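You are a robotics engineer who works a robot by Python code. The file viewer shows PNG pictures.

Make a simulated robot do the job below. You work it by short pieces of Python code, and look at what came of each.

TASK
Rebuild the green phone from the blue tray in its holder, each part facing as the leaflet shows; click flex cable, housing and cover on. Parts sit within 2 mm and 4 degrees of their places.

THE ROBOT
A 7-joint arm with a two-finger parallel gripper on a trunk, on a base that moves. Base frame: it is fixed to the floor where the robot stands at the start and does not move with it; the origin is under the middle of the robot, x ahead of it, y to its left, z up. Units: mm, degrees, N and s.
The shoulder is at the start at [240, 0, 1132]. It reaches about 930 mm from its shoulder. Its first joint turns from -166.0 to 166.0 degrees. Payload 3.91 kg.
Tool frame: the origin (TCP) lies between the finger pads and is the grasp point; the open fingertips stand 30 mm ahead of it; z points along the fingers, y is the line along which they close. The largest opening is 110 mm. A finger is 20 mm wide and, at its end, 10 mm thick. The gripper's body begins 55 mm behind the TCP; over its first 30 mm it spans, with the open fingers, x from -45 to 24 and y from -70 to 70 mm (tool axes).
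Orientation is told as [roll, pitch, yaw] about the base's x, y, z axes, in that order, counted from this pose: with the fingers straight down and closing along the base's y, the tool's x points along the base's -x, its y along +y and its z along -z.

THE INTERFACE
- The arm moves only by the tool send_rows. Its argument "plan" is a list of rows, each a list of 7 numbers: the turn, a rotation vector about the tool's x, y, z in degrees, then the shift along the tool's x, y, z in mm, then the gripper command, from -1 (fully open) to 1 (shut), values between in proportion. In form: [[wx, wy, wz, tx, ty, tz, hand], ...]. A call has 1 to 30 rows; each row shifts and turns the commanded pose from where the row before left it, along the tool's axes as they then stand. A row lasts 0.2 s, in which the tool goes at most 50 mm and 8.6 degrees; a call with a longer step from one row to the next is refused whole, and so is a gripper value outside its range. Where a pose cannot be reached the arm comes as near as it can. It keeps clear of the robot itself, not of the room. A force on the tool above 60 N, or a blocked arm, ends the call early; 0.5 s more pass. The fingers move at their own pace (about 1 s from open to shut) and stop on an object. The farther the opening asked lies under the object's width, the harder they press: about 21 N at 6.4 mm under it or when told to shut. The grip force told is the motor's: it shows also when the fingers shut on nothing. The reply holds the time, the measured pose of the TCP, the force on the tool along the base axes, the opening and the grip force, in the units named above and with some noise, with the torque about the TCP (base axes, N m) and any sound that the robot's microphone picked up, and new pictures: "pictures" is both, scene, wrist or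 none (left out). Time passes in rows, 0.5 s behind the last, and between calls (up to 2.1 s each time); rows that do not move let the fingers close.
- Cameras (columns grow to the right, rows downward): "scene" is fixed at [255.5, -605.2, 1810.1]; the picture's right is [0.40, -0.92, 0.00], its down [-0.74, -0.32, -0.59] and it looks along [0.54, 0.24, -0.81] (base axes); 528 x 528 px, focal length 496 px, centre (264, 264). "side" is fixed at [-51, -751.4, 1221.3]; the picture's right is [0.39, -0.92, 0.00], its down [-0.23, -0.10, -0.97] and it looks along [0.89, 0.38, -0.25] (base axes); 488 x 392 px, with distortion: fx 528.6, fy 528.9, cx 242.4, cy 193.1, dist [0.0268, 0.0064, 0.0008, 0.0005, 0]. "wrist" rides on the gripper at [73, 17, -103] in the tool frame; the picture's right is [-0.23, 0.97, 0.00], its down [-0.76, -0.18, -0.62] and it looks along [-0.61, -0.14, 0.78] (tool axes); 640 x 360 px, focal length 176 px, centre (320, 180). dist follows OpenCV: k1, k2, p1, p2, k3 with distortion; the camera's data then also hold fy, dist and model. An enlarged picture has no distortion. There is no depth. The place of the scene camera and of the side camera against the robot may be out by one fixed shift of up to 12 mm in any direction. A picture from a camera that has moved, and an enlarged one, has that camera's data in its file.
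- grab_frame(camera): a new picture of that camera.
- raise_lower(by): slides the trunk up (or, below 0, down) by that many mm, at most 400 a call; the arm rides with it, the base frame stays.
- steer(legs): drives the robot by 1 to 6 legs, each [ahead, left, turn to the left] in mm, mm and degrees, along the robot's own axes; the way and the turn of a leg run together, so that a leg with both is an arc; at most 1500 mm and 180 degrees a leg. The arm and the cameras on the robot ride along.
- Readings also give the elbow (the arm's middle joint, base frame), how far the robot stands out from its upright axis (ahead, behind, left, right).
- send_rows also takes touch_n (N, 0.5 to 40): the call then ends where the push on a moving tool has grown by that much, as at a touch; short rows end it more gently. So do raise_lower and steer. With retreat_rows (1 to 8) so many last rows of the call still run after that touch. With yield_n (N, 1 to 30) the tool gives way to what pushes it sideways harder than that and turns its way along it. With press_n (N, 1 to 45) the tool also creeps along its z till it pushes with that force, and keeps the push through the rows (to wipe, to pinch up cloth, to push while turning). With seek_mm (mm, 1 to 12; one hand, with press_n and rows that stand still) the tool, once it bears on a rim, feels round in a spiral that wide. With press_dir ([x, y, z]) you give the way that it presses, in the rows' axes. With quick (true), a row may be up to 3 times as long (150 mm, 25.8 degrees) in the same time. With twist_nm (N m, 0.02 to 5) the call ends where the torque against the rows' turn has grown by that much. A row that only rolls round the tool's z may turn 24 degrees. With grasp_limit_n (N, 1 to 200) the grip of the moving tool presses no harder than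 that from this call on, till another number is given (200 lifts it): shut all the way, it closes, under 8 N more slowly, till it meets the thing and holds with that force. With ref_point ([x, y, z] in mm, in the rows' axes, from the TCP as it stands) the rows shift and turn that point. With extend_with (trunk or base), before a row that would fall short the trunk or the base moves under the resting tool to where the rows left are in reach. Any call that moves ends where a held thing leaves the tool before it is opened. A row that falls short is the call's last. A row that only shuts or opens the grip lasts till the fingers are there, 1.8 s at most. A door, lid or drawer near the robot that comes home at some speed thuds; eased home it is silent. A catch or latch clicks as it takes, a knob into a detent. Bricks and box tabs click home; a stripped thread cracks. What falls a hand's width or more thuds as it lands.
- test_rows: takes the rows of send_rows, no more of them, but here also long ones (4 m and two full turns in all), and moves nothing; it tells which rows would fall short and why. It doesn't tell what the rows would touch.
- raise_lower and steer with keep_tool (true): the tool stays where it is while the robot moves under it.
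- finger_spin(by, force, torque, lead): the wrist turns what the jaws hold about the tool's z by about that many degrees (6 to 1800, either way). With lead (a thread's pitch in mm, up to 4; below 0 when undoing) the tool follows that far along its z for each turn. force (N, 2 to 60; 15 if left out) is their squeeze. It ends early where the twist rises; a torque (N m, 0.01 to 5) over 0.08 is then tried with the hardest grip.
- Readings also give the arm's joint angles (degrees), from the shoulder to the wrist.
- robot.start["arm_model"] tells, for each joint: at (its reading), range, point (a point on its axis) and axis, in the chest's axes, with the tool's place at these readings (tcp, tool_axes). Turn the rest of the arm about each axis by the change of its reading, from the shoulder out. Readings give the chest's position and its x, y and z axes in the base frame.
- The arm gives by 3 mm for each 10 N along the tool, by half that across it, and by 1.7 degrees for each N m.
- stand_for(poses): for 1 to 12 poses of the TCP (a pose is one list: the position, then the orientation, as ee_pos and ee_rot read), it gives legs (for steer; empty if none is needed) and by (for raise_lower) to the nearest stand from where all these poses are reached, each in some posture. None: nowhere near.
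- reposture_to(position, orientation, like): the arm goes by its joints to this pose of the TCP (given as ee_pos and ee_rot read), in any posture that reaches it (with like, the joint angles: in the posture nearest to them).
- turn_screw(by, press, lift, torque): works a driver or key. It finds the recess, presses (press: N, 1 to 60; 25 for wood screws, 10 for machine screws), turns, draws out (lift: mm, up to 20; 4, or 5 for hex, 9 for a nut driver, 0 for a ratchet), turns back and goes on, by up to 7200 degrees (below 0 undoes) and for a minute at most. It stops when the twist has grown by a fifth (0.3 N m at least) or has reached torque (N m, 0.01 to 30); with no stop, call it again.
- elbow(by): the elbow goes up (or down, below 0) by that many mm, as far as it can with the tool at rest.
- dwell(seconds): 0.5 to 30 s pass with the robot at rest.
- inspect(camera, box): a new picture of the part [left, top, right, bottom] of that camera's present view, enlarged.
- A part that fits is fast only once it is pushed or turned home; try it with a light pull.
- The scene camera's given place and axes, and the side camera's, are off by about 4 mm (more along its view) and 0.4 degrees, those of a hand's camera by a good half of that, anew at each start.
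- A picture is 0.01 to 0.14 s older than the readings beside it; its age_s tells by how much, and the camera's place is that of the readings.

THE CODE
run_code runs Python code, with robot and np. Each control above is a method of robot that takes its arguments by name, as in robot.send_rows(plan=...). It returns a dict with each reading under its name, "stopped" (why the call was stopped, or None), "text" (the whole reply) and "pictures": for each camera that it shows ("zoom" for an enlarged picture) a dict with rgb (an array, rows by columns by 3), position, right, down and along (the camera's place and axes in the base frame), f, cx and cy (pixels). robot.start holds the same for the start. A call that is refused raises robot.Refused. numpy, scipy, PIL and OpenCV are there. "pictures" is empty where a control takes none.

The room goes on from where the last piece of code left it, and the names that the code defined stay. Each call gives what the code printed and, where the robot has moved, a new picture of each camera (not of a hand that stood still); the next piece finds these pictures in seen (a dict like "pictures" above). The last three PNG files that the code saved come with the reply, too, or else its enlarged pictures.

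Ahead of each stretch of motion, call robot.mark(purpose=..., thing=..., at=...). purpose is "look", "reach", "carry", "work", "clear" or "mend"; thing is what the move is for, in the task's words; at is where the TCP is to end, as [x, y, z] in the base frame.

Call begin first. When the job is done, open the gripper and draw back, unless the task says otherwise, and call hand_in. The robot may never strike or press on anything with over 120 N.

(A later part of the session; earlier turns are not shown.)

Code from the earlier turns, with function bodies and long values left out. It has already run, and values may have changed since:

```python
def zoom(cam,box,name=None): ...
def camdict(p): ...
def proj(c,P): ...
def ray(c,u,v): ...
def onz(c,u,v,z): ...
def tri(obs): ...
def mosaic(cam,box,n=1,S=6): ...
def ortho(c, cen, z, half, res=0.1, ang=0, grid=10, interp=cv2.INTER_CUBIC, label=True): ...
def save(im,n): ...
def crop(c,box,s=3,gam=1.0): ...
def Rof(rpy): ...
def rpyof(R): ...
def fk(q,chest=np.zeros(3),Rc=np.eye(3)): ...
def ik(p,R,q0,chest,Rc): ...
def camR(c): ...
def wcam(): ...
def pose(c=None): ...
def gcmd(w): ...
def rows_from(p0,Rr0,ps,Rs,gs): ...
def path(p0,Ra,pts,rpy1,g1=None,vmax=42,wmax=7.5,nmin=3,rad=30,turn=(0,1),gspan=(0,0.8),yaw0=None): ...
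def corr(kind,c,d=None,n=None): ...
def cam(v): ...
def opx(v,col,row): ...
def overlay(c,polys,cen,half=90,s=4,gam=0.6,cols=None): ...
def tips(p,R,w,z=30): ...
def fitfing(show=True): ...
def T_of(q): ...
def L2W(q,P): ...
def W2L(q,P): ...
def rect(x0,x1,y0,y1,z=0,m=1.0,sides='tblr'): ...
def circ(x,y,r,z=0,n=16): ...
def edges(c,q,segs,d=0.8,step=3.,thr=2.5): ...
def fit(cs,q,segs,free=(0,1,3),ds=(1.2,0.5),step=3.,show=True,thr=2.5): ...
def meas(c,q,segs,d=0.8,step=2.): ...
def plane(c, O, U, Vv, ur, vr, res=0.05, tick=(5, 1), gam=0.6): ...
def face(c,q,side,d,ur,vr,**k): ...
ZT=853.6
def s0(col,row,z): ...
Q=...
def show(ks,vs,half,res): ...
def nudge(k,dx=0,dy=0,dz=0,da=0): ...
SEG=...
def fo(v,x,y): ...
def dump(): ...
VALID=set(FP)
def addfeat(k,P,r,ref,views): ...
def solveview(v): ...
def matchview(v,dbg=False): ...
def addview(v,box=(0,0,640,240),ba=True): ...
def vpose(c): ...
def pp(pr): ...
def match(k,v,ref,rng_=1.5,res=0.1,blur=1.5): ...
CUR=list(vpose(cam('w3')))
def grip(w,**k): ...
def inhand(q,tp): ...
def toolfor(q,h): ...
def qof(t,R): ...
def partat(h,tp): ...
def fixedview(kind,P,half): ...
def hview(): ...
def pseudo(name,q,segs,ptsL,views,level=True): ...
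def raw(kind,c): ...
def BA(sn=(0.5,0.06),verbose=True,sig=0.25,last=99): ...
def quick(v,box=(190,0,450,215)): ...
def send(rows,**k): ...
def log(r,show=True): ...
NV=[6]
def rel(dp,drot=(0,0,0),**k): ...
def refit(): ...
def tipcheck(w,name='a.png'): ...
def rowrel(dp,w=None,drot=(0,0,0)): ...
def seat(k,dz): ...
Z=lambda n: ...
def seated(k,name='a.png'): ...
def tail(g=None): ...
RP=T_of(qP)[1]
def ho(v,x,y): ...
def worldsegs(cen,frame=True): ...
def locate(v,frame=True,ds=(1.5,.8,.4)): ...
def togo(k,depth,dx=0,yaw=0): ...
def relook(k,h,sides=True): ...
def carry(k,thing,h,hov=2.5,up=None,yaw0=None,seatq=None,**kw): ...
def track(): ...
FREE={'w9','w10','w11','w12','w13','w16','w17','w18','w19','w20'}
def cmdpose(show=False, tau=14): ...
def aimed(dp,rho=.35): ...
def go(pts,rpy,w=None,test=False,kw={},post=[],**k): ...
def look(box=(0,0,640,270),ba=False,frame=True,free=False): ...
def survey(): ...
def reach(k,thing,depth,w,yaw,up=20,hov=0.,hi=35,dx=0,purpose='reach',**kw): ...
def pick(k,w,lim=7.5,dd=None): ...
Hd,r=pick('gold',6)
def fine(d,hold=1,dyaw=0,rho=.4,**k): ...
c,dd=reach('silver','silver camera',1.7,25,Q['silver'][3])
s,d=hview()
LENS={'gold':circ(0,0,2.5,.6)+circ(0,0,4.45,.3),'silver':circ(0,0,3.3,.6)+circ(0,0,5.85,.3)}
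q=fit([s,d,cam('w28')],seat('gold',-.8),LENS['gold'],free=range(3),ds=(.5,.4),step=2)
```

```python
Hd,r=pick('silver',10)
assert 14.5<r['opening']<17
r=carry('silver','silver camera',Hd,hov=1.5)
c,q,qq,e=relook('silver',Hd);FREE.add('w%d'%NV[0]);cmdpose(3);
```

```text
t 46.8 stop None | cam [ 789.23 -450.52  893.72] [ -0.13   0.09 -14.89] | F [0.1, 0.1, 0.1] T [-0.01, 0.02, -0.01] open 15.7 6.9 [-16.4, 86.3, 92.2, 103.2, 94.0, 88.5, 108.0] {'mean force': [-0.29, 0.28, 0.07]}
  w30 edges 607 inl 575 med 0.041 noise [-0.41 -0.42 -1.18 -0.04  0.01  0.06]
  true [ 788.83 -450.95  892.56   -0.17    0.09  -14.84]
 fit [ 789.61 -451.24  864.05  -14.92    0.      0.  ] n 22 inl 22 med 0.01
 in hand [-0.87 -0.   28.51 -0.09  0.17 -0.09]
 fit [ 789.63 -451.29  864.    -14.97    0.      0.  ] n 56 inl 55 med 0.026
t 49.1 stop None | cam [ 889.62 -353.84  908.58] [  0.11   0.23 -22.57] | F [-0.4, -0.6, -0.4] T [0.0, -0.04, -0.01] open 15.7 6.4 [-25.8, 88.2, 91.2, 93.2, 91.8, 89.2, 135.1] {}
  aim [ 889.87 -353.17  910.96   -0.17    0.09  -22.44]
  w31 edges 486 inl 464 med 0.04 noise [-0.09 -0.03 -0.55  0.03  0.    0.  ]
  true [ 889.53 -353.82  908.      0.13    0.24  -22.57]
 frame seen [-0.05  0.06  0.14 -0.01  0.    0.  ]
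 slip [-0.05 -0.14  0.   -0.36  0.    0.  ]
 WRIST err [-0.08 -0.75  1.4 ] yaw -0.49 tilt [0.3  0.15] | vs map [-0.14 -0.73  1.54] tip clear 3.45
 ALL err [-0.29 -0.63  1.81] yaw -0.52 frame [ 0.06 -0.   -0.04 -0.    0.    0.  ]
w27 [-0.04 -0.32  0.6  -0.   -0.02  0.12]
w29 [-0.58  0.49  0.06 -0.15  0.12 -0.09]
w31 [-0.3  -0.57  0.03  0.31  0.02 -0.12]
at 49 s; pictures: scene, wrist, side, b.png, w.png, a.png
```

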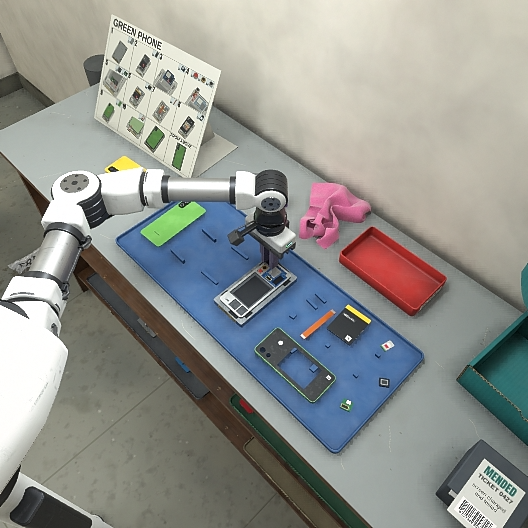

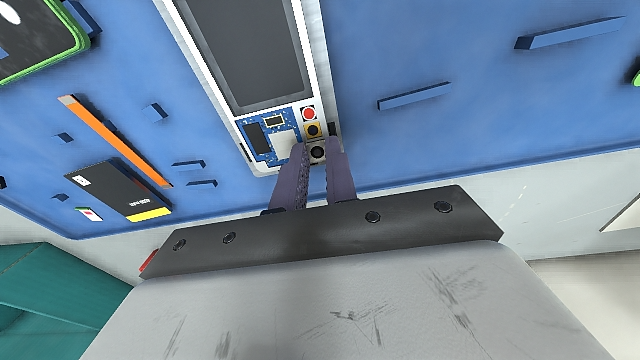

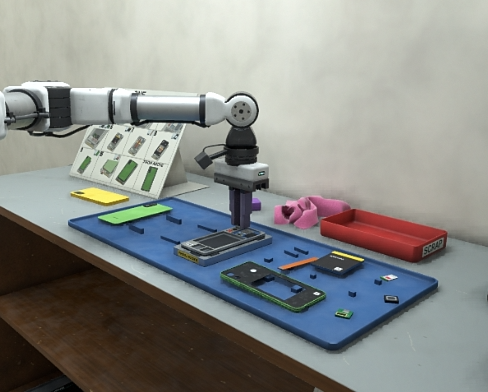

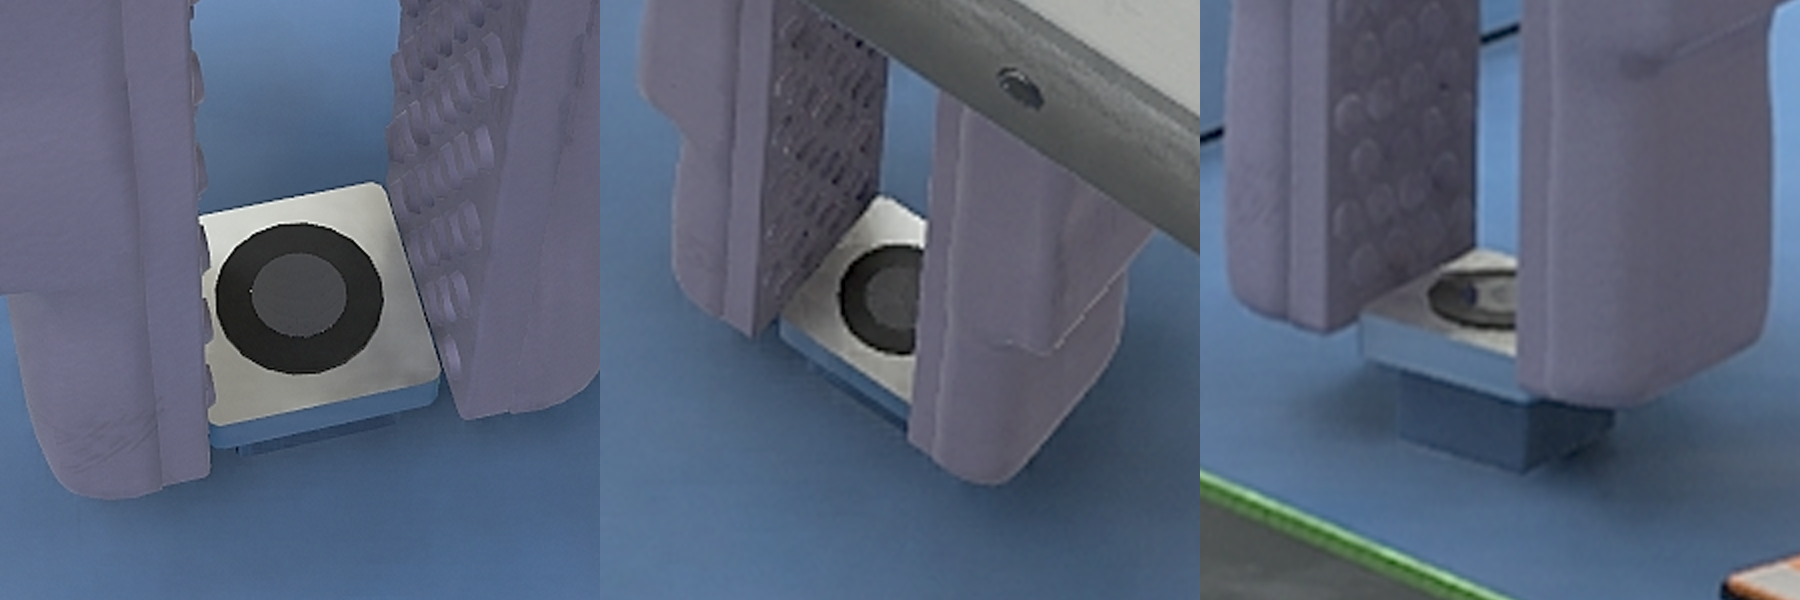

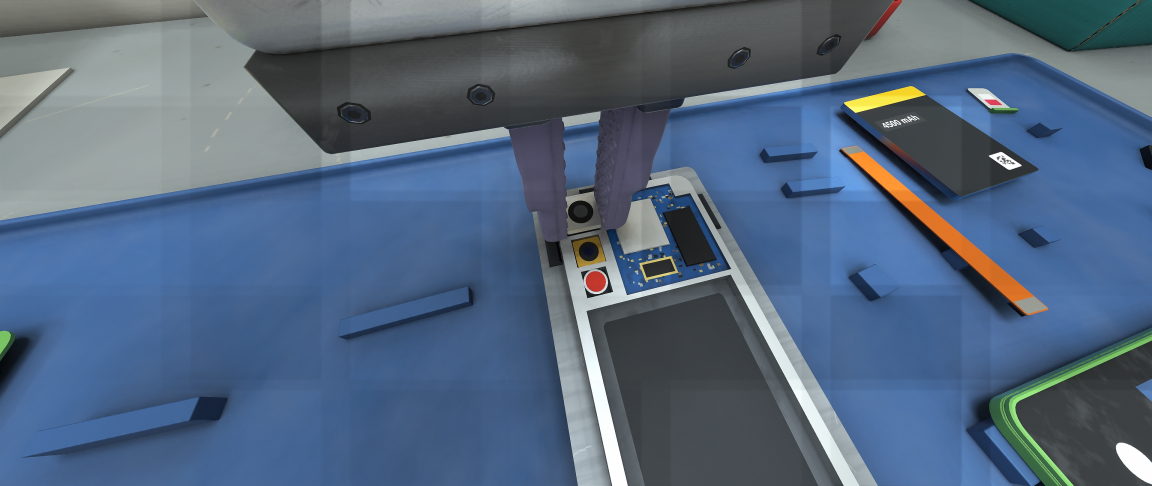

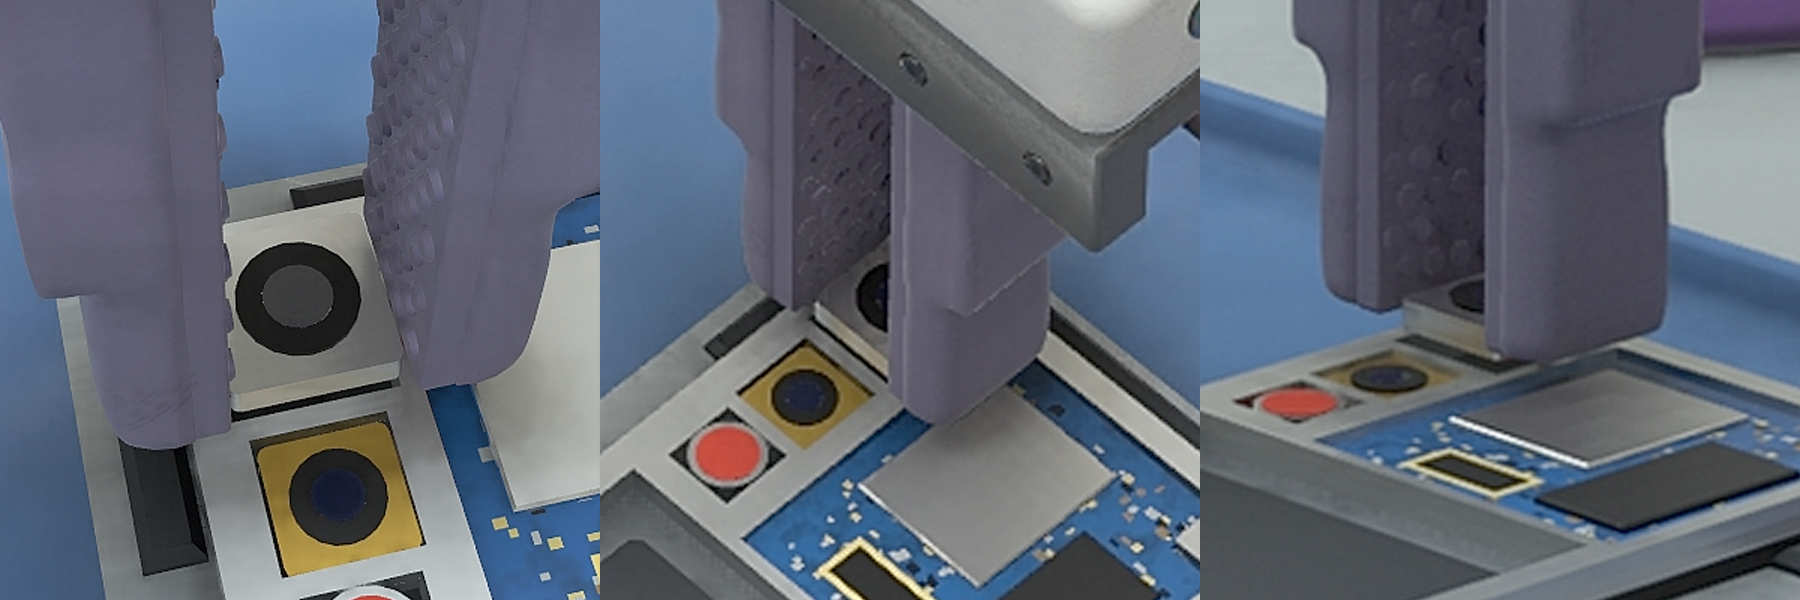

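```python
r=fine([.12,.62,-2.9])
c,q,qq,e=relook('silver',Hd)
```

```text
cmd [ 0.17  0.19 -2.88]
t 50.0 stop None | cam [ 889.05 -353.85  906.87] [  0.27   0.28 -22.57] | F [-0.3, -0.4, -0.1] T [-0.02, 0.04, 0.03] open 15.7 6.0 [-25.8, 88.0, 91.4, 93.2, 92.1, 89.0, 135.1] {}
  w32 edges 484 inl 471 med 0.036 noise [ 0.49  0.26 -1.76 -0.12  0.01  0.03]
  true [ 889.56 -353.77  905.19    0.16    0.24  -22.54]
 frame seen [-0.08  0.08  0.22 -0.01  0.    0.  ]
 slip [ 0.   -0.01  0.   -0.08  0.    0.  ]
 WRIST err [-0.04 -0.56 -1.49] yaw -0.18 tilt [0.32 0.15] | vs map [-0.13 -0.52 -1.28] tip clear 0.63
 ALL err [-0.22 -0.52 -1.11] yaw -0.31 frame [ 0.06  0.   -0.05 -0.01  0.    0.  ]
at 50 s; pictures: scene, wrist, side, w.png, a.png
```

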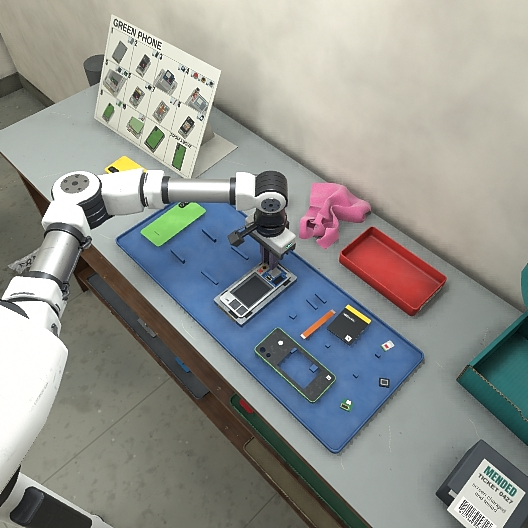

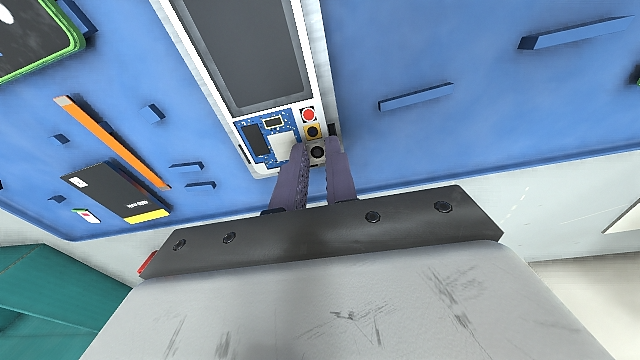

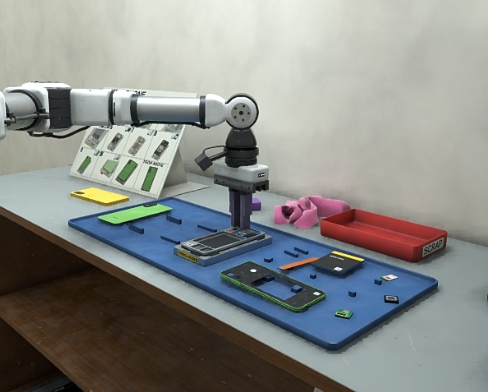

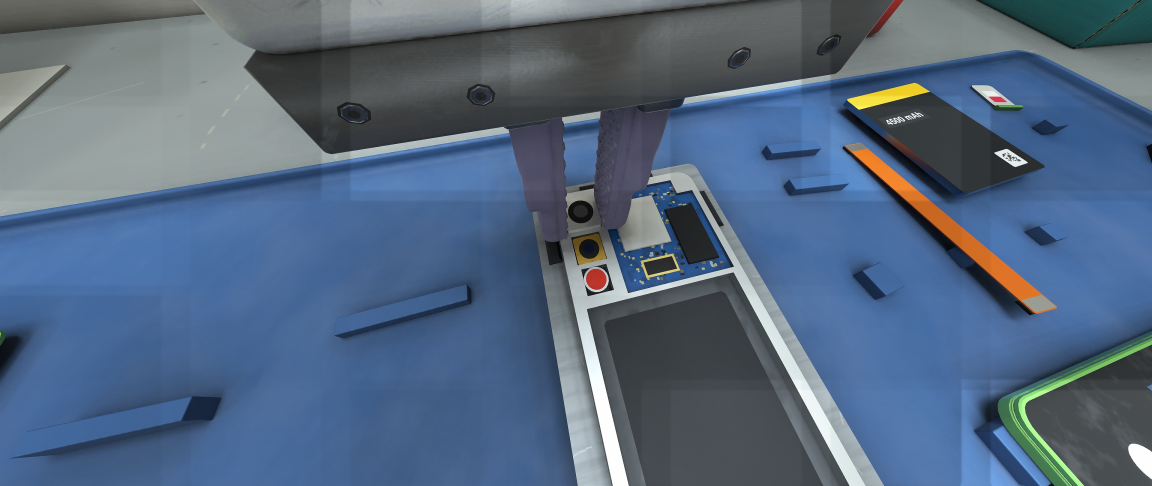

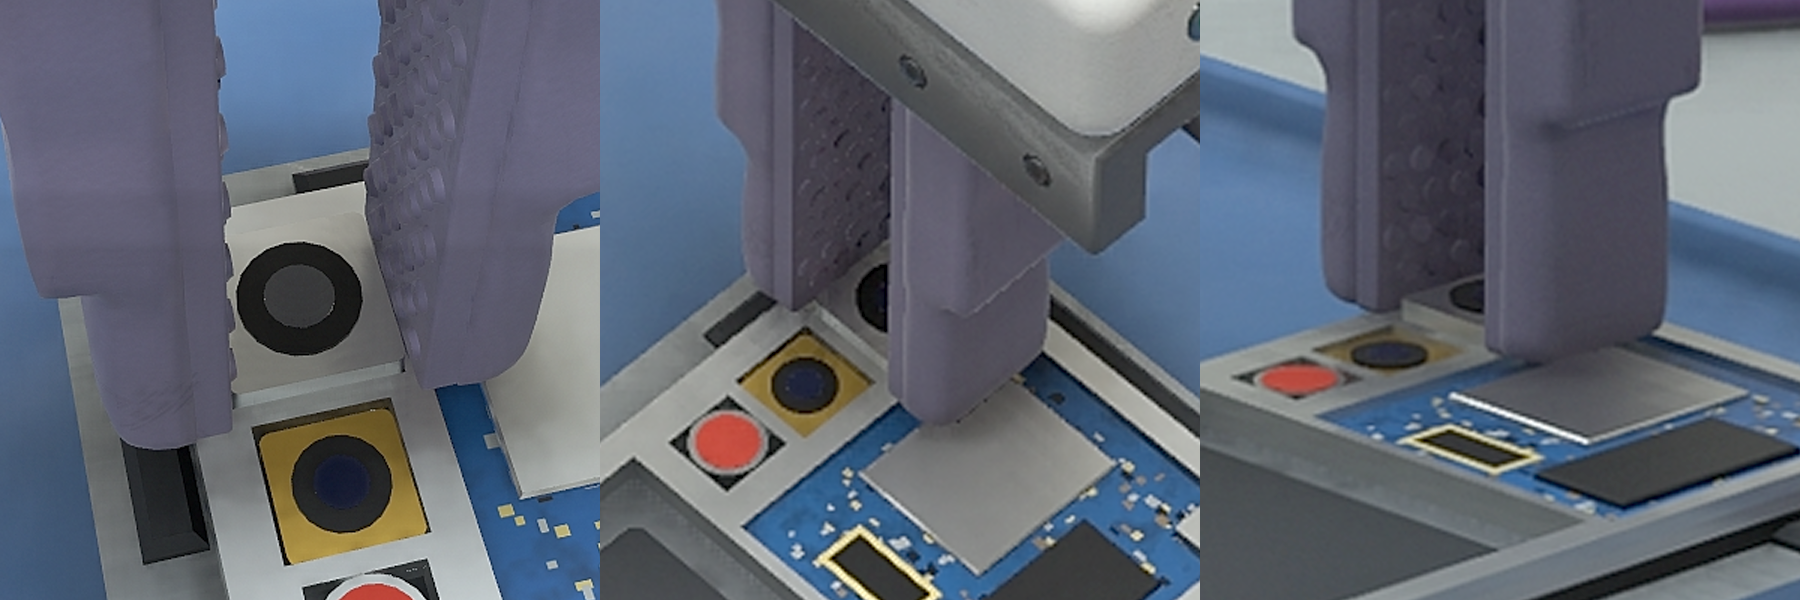

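```python
FREE.add('w32')
robot.mark(purpose='clear',thing='silver camera',at=CUR[0].round(1).tolist())
r=grip(26)
c,s,d,qq,qs=seated('silver')
print(meas(cam('w29'),Q['silver'],LENS['silver'],.5).reshape(2,-1).mean(1))
q=fit([s,d,c],seat('silver',-.8),LENS['silver'],free=range(3),ds=(.6,.4),step=2);print('silver',W2L(seat('silver',-.8),q[:3]))
save(np.hstack([ortho(cam('S0'),Q[k],857,50,.15,ang=Q[k][3]) for k in('spk','usb')]),'b.png')
p,R=cmdpose()
for yaw in(-76.9,13.1):
    tg=Q['spk'][:3]+[0,0,28];go([CUR[0]+[0,0,20],tg+[0,0,40],tg],[0,0,yaw],test=True)
    print(ik(tg,Rof([0,0,yaw]),np.array(r['joint angles']),np.array([280,-161,1131.]),np.eye(3)))
```

```text
t 50.6 stop None | cam [ 889.07 -354.22  905.67] [  0.1    0.   -22.47] | F [-0.8, -0.3, -0.1] T [0.02, 0.03, 0.01] open 25.7 0.1 [-25.9, 87.9, 91.3, 93.4, 92.1, 88.8, 135.1] {'mean force': [-0.16, -0.24, 0.31]}
  w33 edges 483 inl 467 med 0.033 noise [ 0.47  0.78 -0.4  -0.12  0.02 -0.05]
  true [ 889.46 -353.7   905.34   -0.02   -0.02  -22.52]
frame [-0.1   0.09  0.23 -0.01  0.    0.  ] [ 0.04 -0.01 -0.02 -0.01  0.    0.  ]
[3.2898098  5.90283318]
 fit [ 890.29 -353.71  873.91  -22.52    0.      0.  ] n 80 inl 71 med 0.048
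silver [-0.23630257 -0.25364945  0.15413894]
15 every row is in reach
(array([ 19.8405669 ,  86.64216468,  91.7667017 ,  73.94153746,  92.74735012,  87.37528084, 163.01137297]), np.float64(0.00856820418024038))
15 every row is in reach
(array([19.82554654, 85.8061905 , 90.6565239 , 73.93384943, 93.85543692, 88.21026932, 73.06588633]), np.float64(0.007044867406693989))
at 51 s; pictures: scene, wrist, side, w.png, a.png, b.png
```

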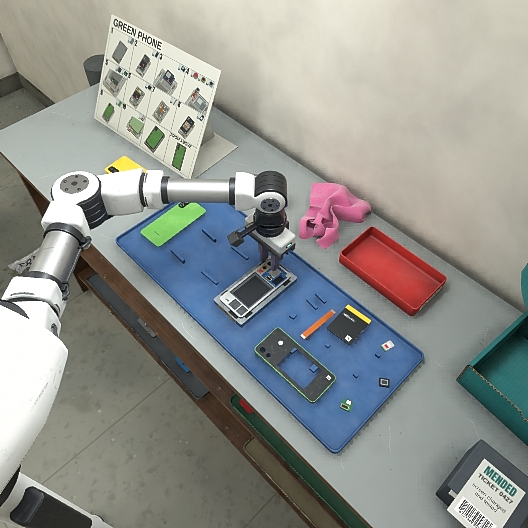

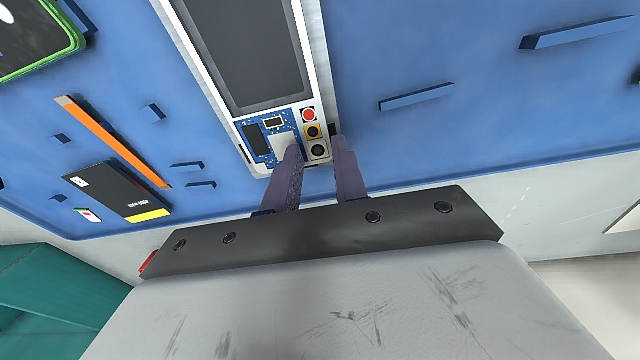

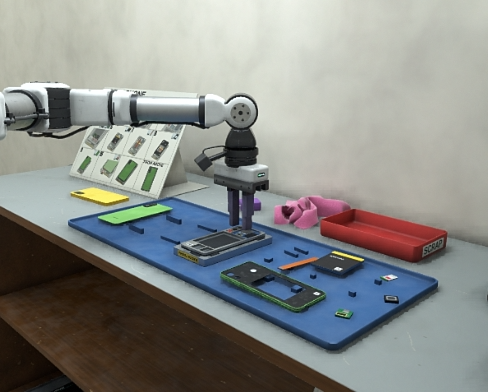

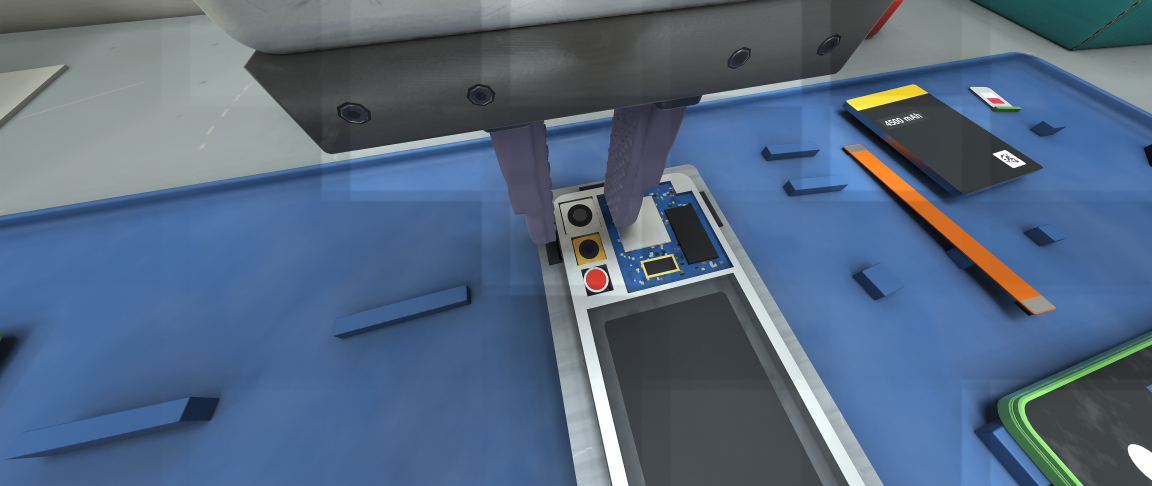

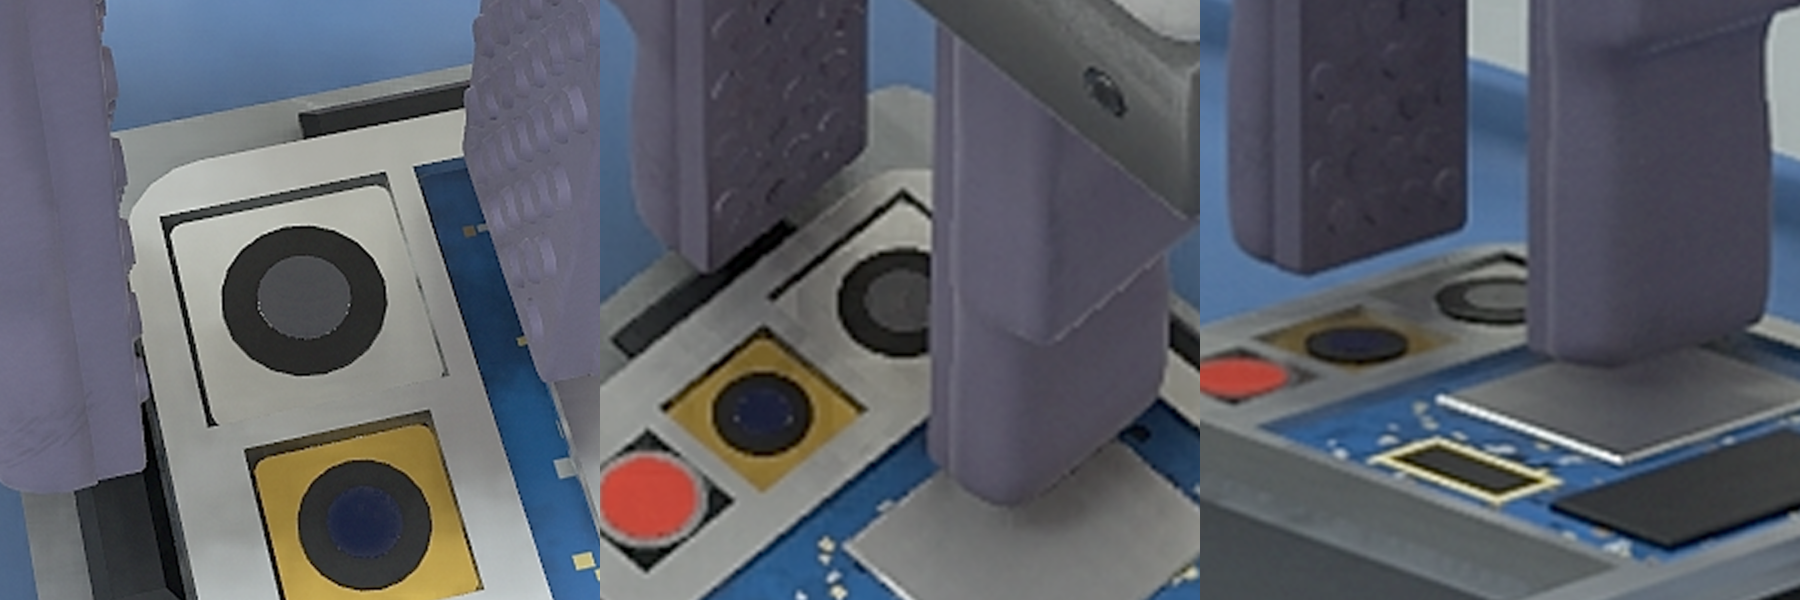

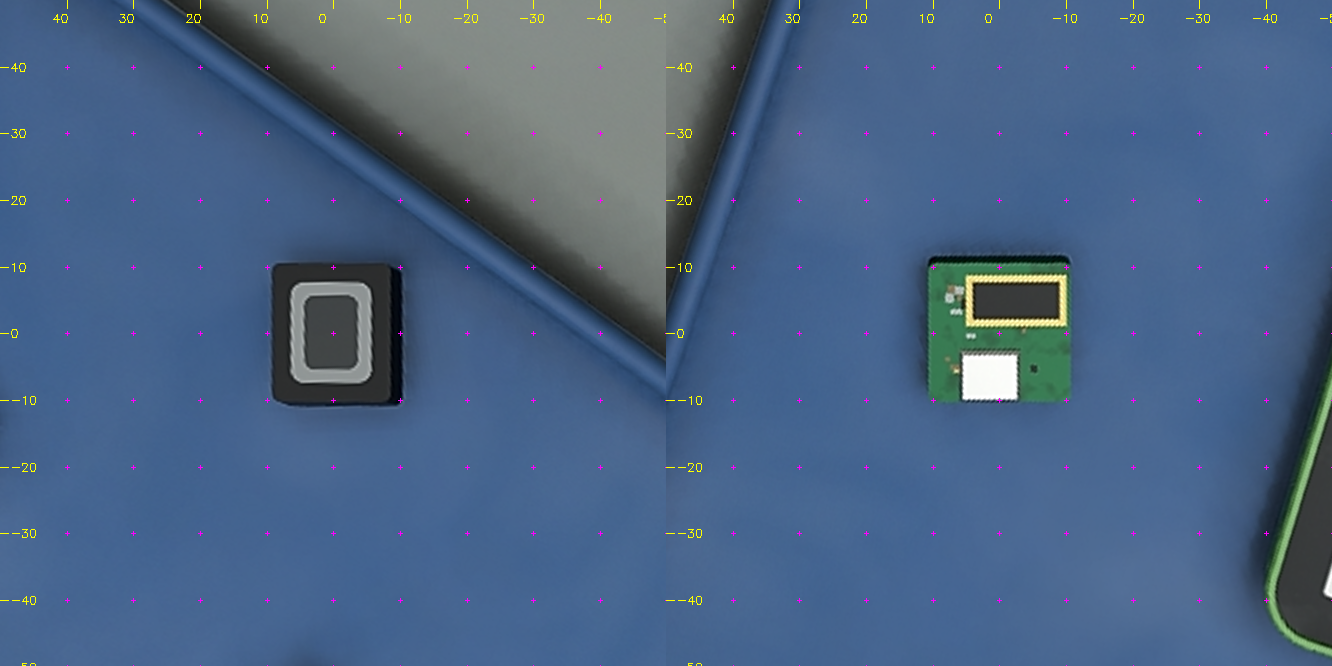

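```python
c,dd=reach('spk','speaker',2.0,22.6,Q['spk'][3],dx=-6,hov=10,hi=45)
t,R=T_of(Q['spk']);T=tips(CUR[0]+dd,CUR[1],22.6)
s=fixedview('scene',t,(44,44));d=fixedview('side',t,(40,32))
save(np.hstack([overlay(c,T,t,250,1.4,.8)[::-1,::-1],overlay(d,T,t,175,2,.7)]),'a.png')
save(np.hstack([ortho(x,t,ZT,36,.12,ang=Q['spk'][3],grid=5) for x in(c,cam('w16'),cam('S0'))]),'b.png')
```

```text
t 54.5 stop None | cam [ 714.74 -671.84  896.16] [  0.41   0.09 -76.89] | F [0.0, -0.4, -0.4] T [-0.01, -0.01, 0.0] open 22.9 0.0 [19.0, 88.7, 92.3, 75.9, 90.9, 87.6, 162.0] {}
  aim [ 715.4  -671.43  898.7     0.      0.    -76.89]
  w34 edges 108 inl 98 med 0.014 noise [-0.79 -0.19 -0.51 -0.    0.03  0.02]
  true [ 713.92 -672.04  895.65    0.39    0.1   -76.87]
 fit [ 716.76 -677.27  857.7   -76.88    0.      0.  ] n 59 inl 56 med 0.014
 part seen [-0. -0.  0.  0.  0.  0.]
to go [ 1.29  0.51 -9.96] tool axes [0.19 1.31 9.97]
at 55 s; pictures: scene, wrist, side, w.png, a.png, b.png
```

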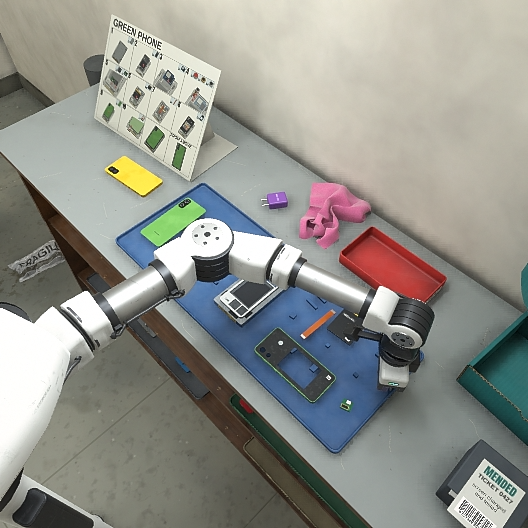

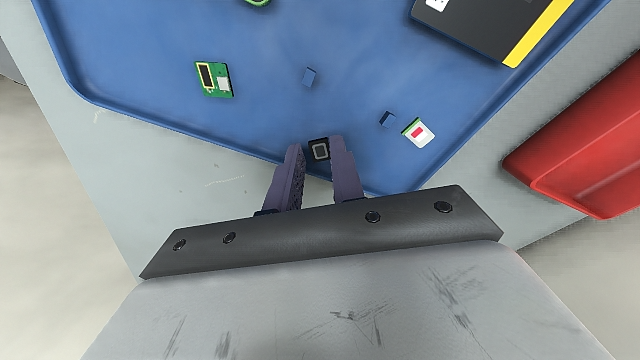

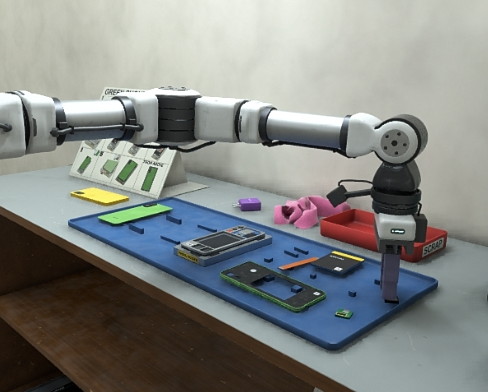

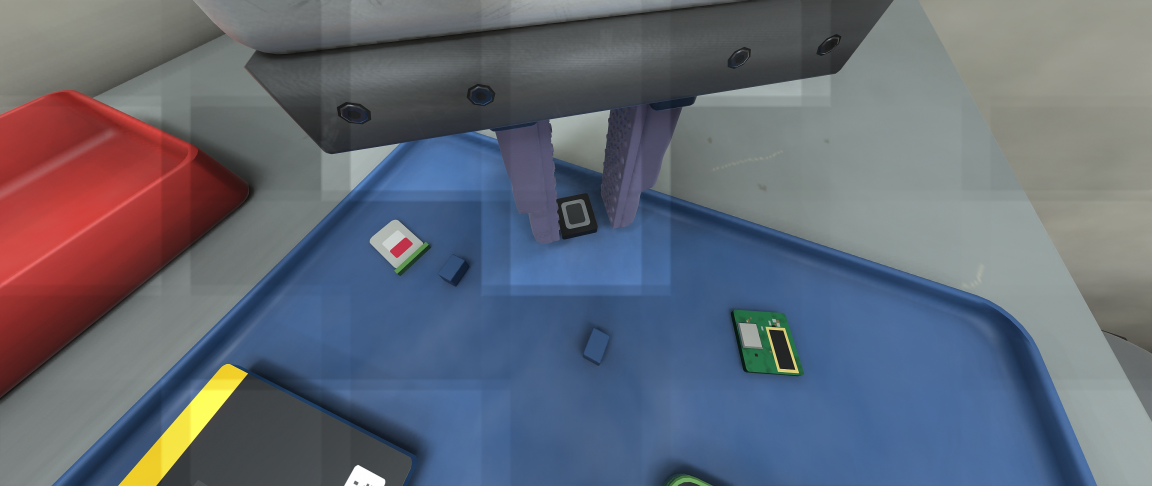

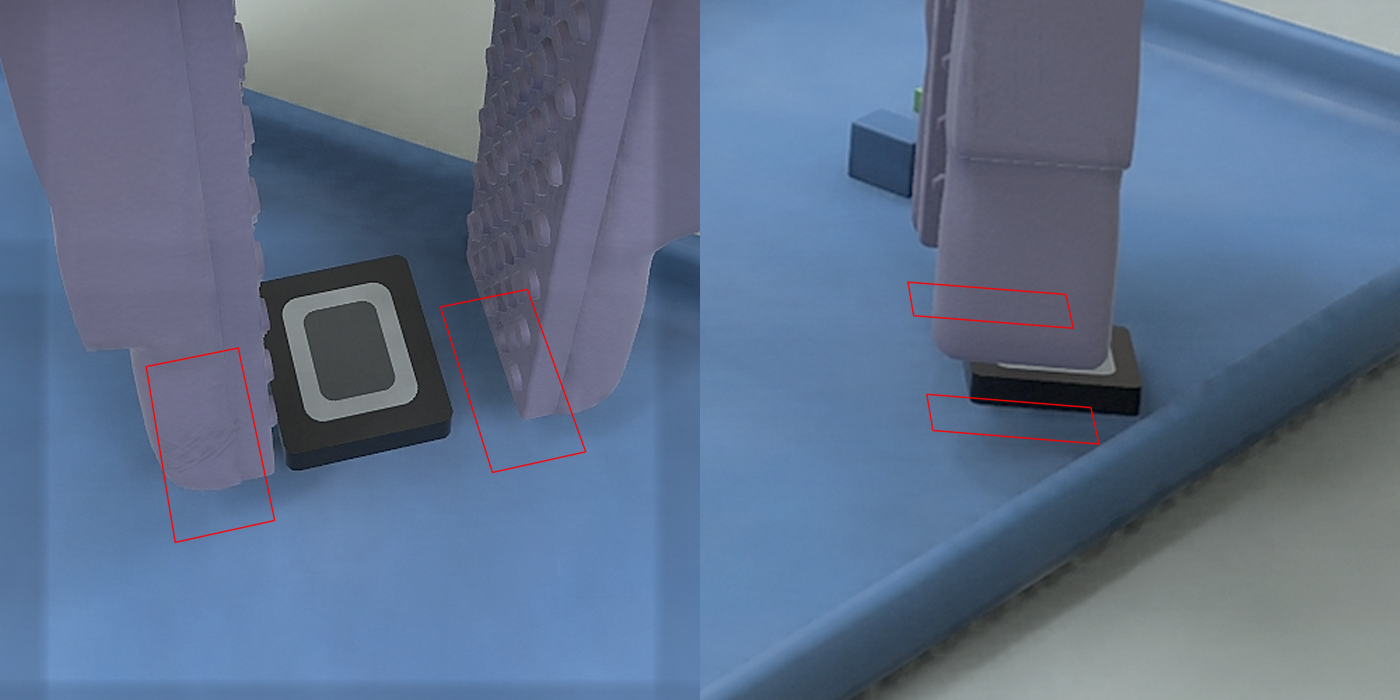

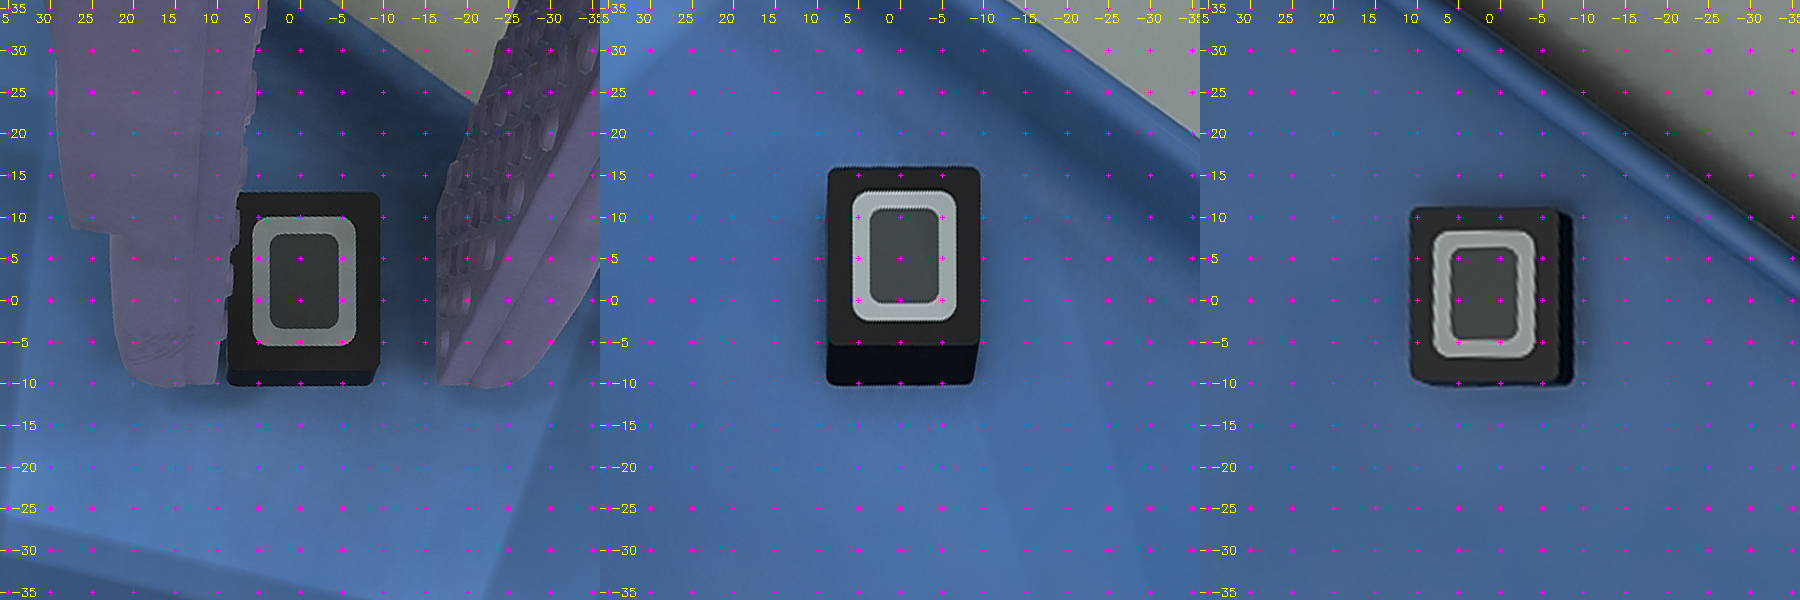

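```python
r=fine(RP.T@dd,rho=.5,touch_n=4)
c=look(free=True);dd=togo('spk',2.0,-6,Q['spk'][3]);print(dd,CUR[1].T@dd)
```

```text
cmd [ 0.69  0.2  -9.92]
t 55.5 stop None | cam [ 715.16 -670.13  886.46] [  0.33   0.12 -76.91] | F [0.1, 0.5, 0.2] T [0.01, -0.01, 0.02] open 22.9 0.1 [19.0, 88.1, 92.9, 75.7, 91.4, 86.9, 162.2] {}
  w35 edges 107 inl 103 med 0.017 noise [-0.14 -1.22 -0.33 -0.01 -0.    0.01]
  true [ 715.03 -671.37  886.14    0.33    0.1   -76.9 ]
[ 0.20974507 -0.14619635 -0.4438994 ] [-0.19073877  0.16859532  0.44453052]
at 56 s; pictures: scene, wrist, side, w.png
```

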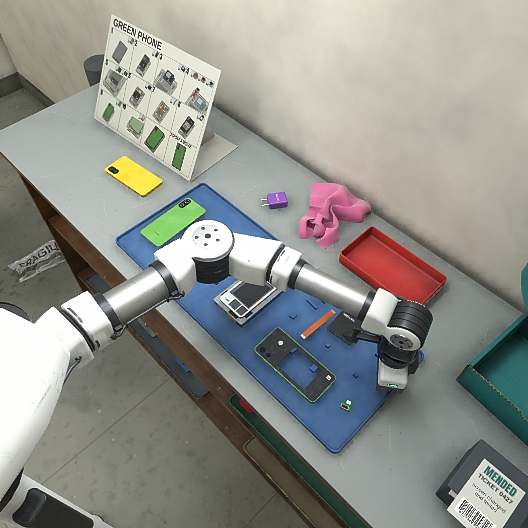

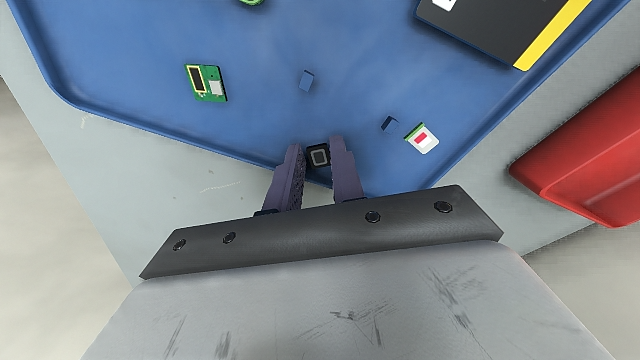

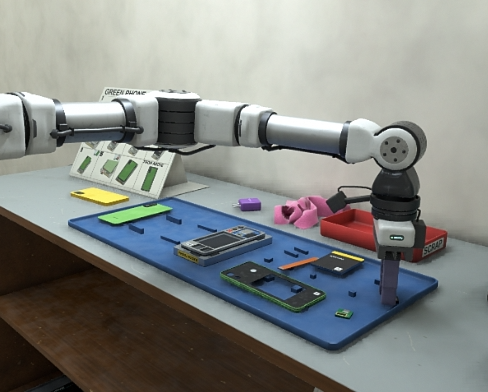

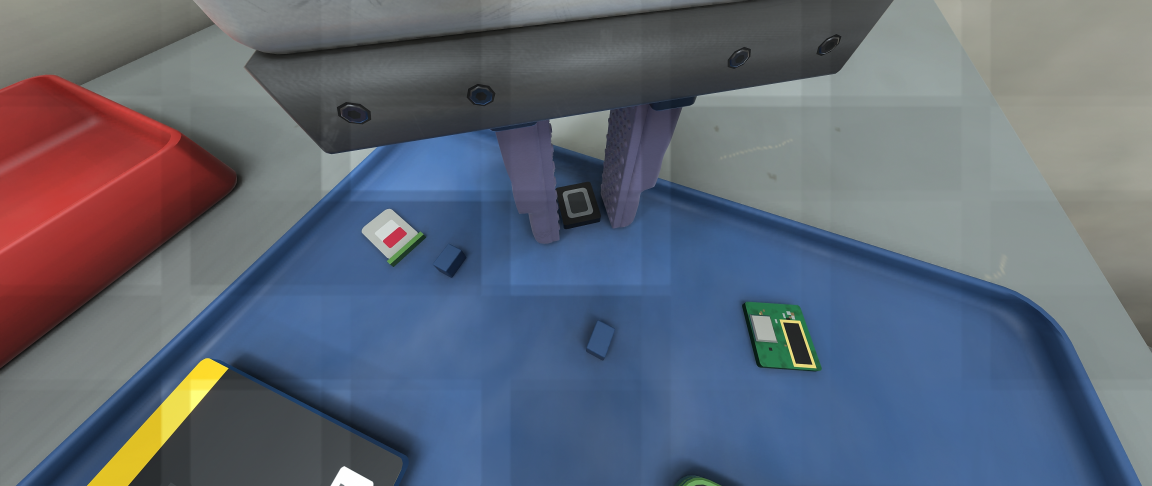

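```python
VALID.discard('spk')
Hd,r=pick('spk',11.4)
assert 16<r['opening']<18.5
r=carry('spk','speaker',Hd,hov=1.5)
c,q,qq,e=relook('spk',Hd);FREE.add('w%d'%NV[0]);cmdpose(4);
```

```text
t 56.6 stop None | cam [ 715.17 -670.03  886.36] [  0.33   0.11 -76.91] | F [0.4, -0.1, -0.4] T [-0.02, 0.02, -0.01] open 17.2 6.5 [19.0, 88.0, 92.9, 75.7, 91.4, 86.9, 162.2] {'mean force': [0.26, 0.17, 0.19]}
  w36 edges 49 inl 43 med 0.011 noise [-0.05 -0.44 -0.18 -0.01  0.    0.01]
  true [ 715.13 -670.49  886.18    0.33    0.1   -76.9 ]
 fit [ 716.62 -676.6   857.7   -76.91    0.      0.  ] n 54 inl 54 med 0.025
 in hand [-6.34 -0.09 28.48 -0.01 -0.33 -0.1 ]
 fit [ 716.63 -676.25  858.28  -76.87    0.      0.  ] n 74 inl 64 med 0.023
t 60.6 stop None | cam [ 742.54 -345.02  908.36] [  0.64   0.12 -22.75] | F [-0.1, 0.4, -0.5] T [0.02, 0.03, -0.02] open 17.2 5.6 [-34.1, 91.3, 92.4, 122.7, 90.3, 87.8, 114.2] {}
  aim [ 742.74 -344.56  911.55    0.33    0.1   -22.51]
  w37 edges 440 inl 383 med 0.023 noise [ 0.07  0.34 -0.17 -0.07  0.04  0.03]
  true [ 742.56 -344.78  908.2     0.56    0.13  -22.72]
 frame seen [-0.21  0.02  0.36 -0.02  0.    0.  ]
 slip [ 0.02  0.02  0.   -0.21  0.    0.  ]
 WRIST err [ 0.12 -0.11  0.79] yaw -0.4 tilt [0.23 0.03] | vs map [-0.08 -0.15  1.15] tip clear 3.65
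 ALL err [-0.24 -0.01  1.35] yaw -0.36 frame [-0.02 -0.08  0.03  0.02  0.    0.  ]
w32 [-0.24 -0.48  0.02  0.29  0.05 -0.03]
w34 [-1.02 -0.64  0.12  0.17 -0.31  0.07]
w35 [-0.55 -0.15  0.53  0.16 -0.25  0.04]
w37 [-0.17 -0.23 -0.31  0.21 -0.06 -0.2 ]
at 61 s; pictures: scene, wrist, side, b.png, w.png, a.png
```

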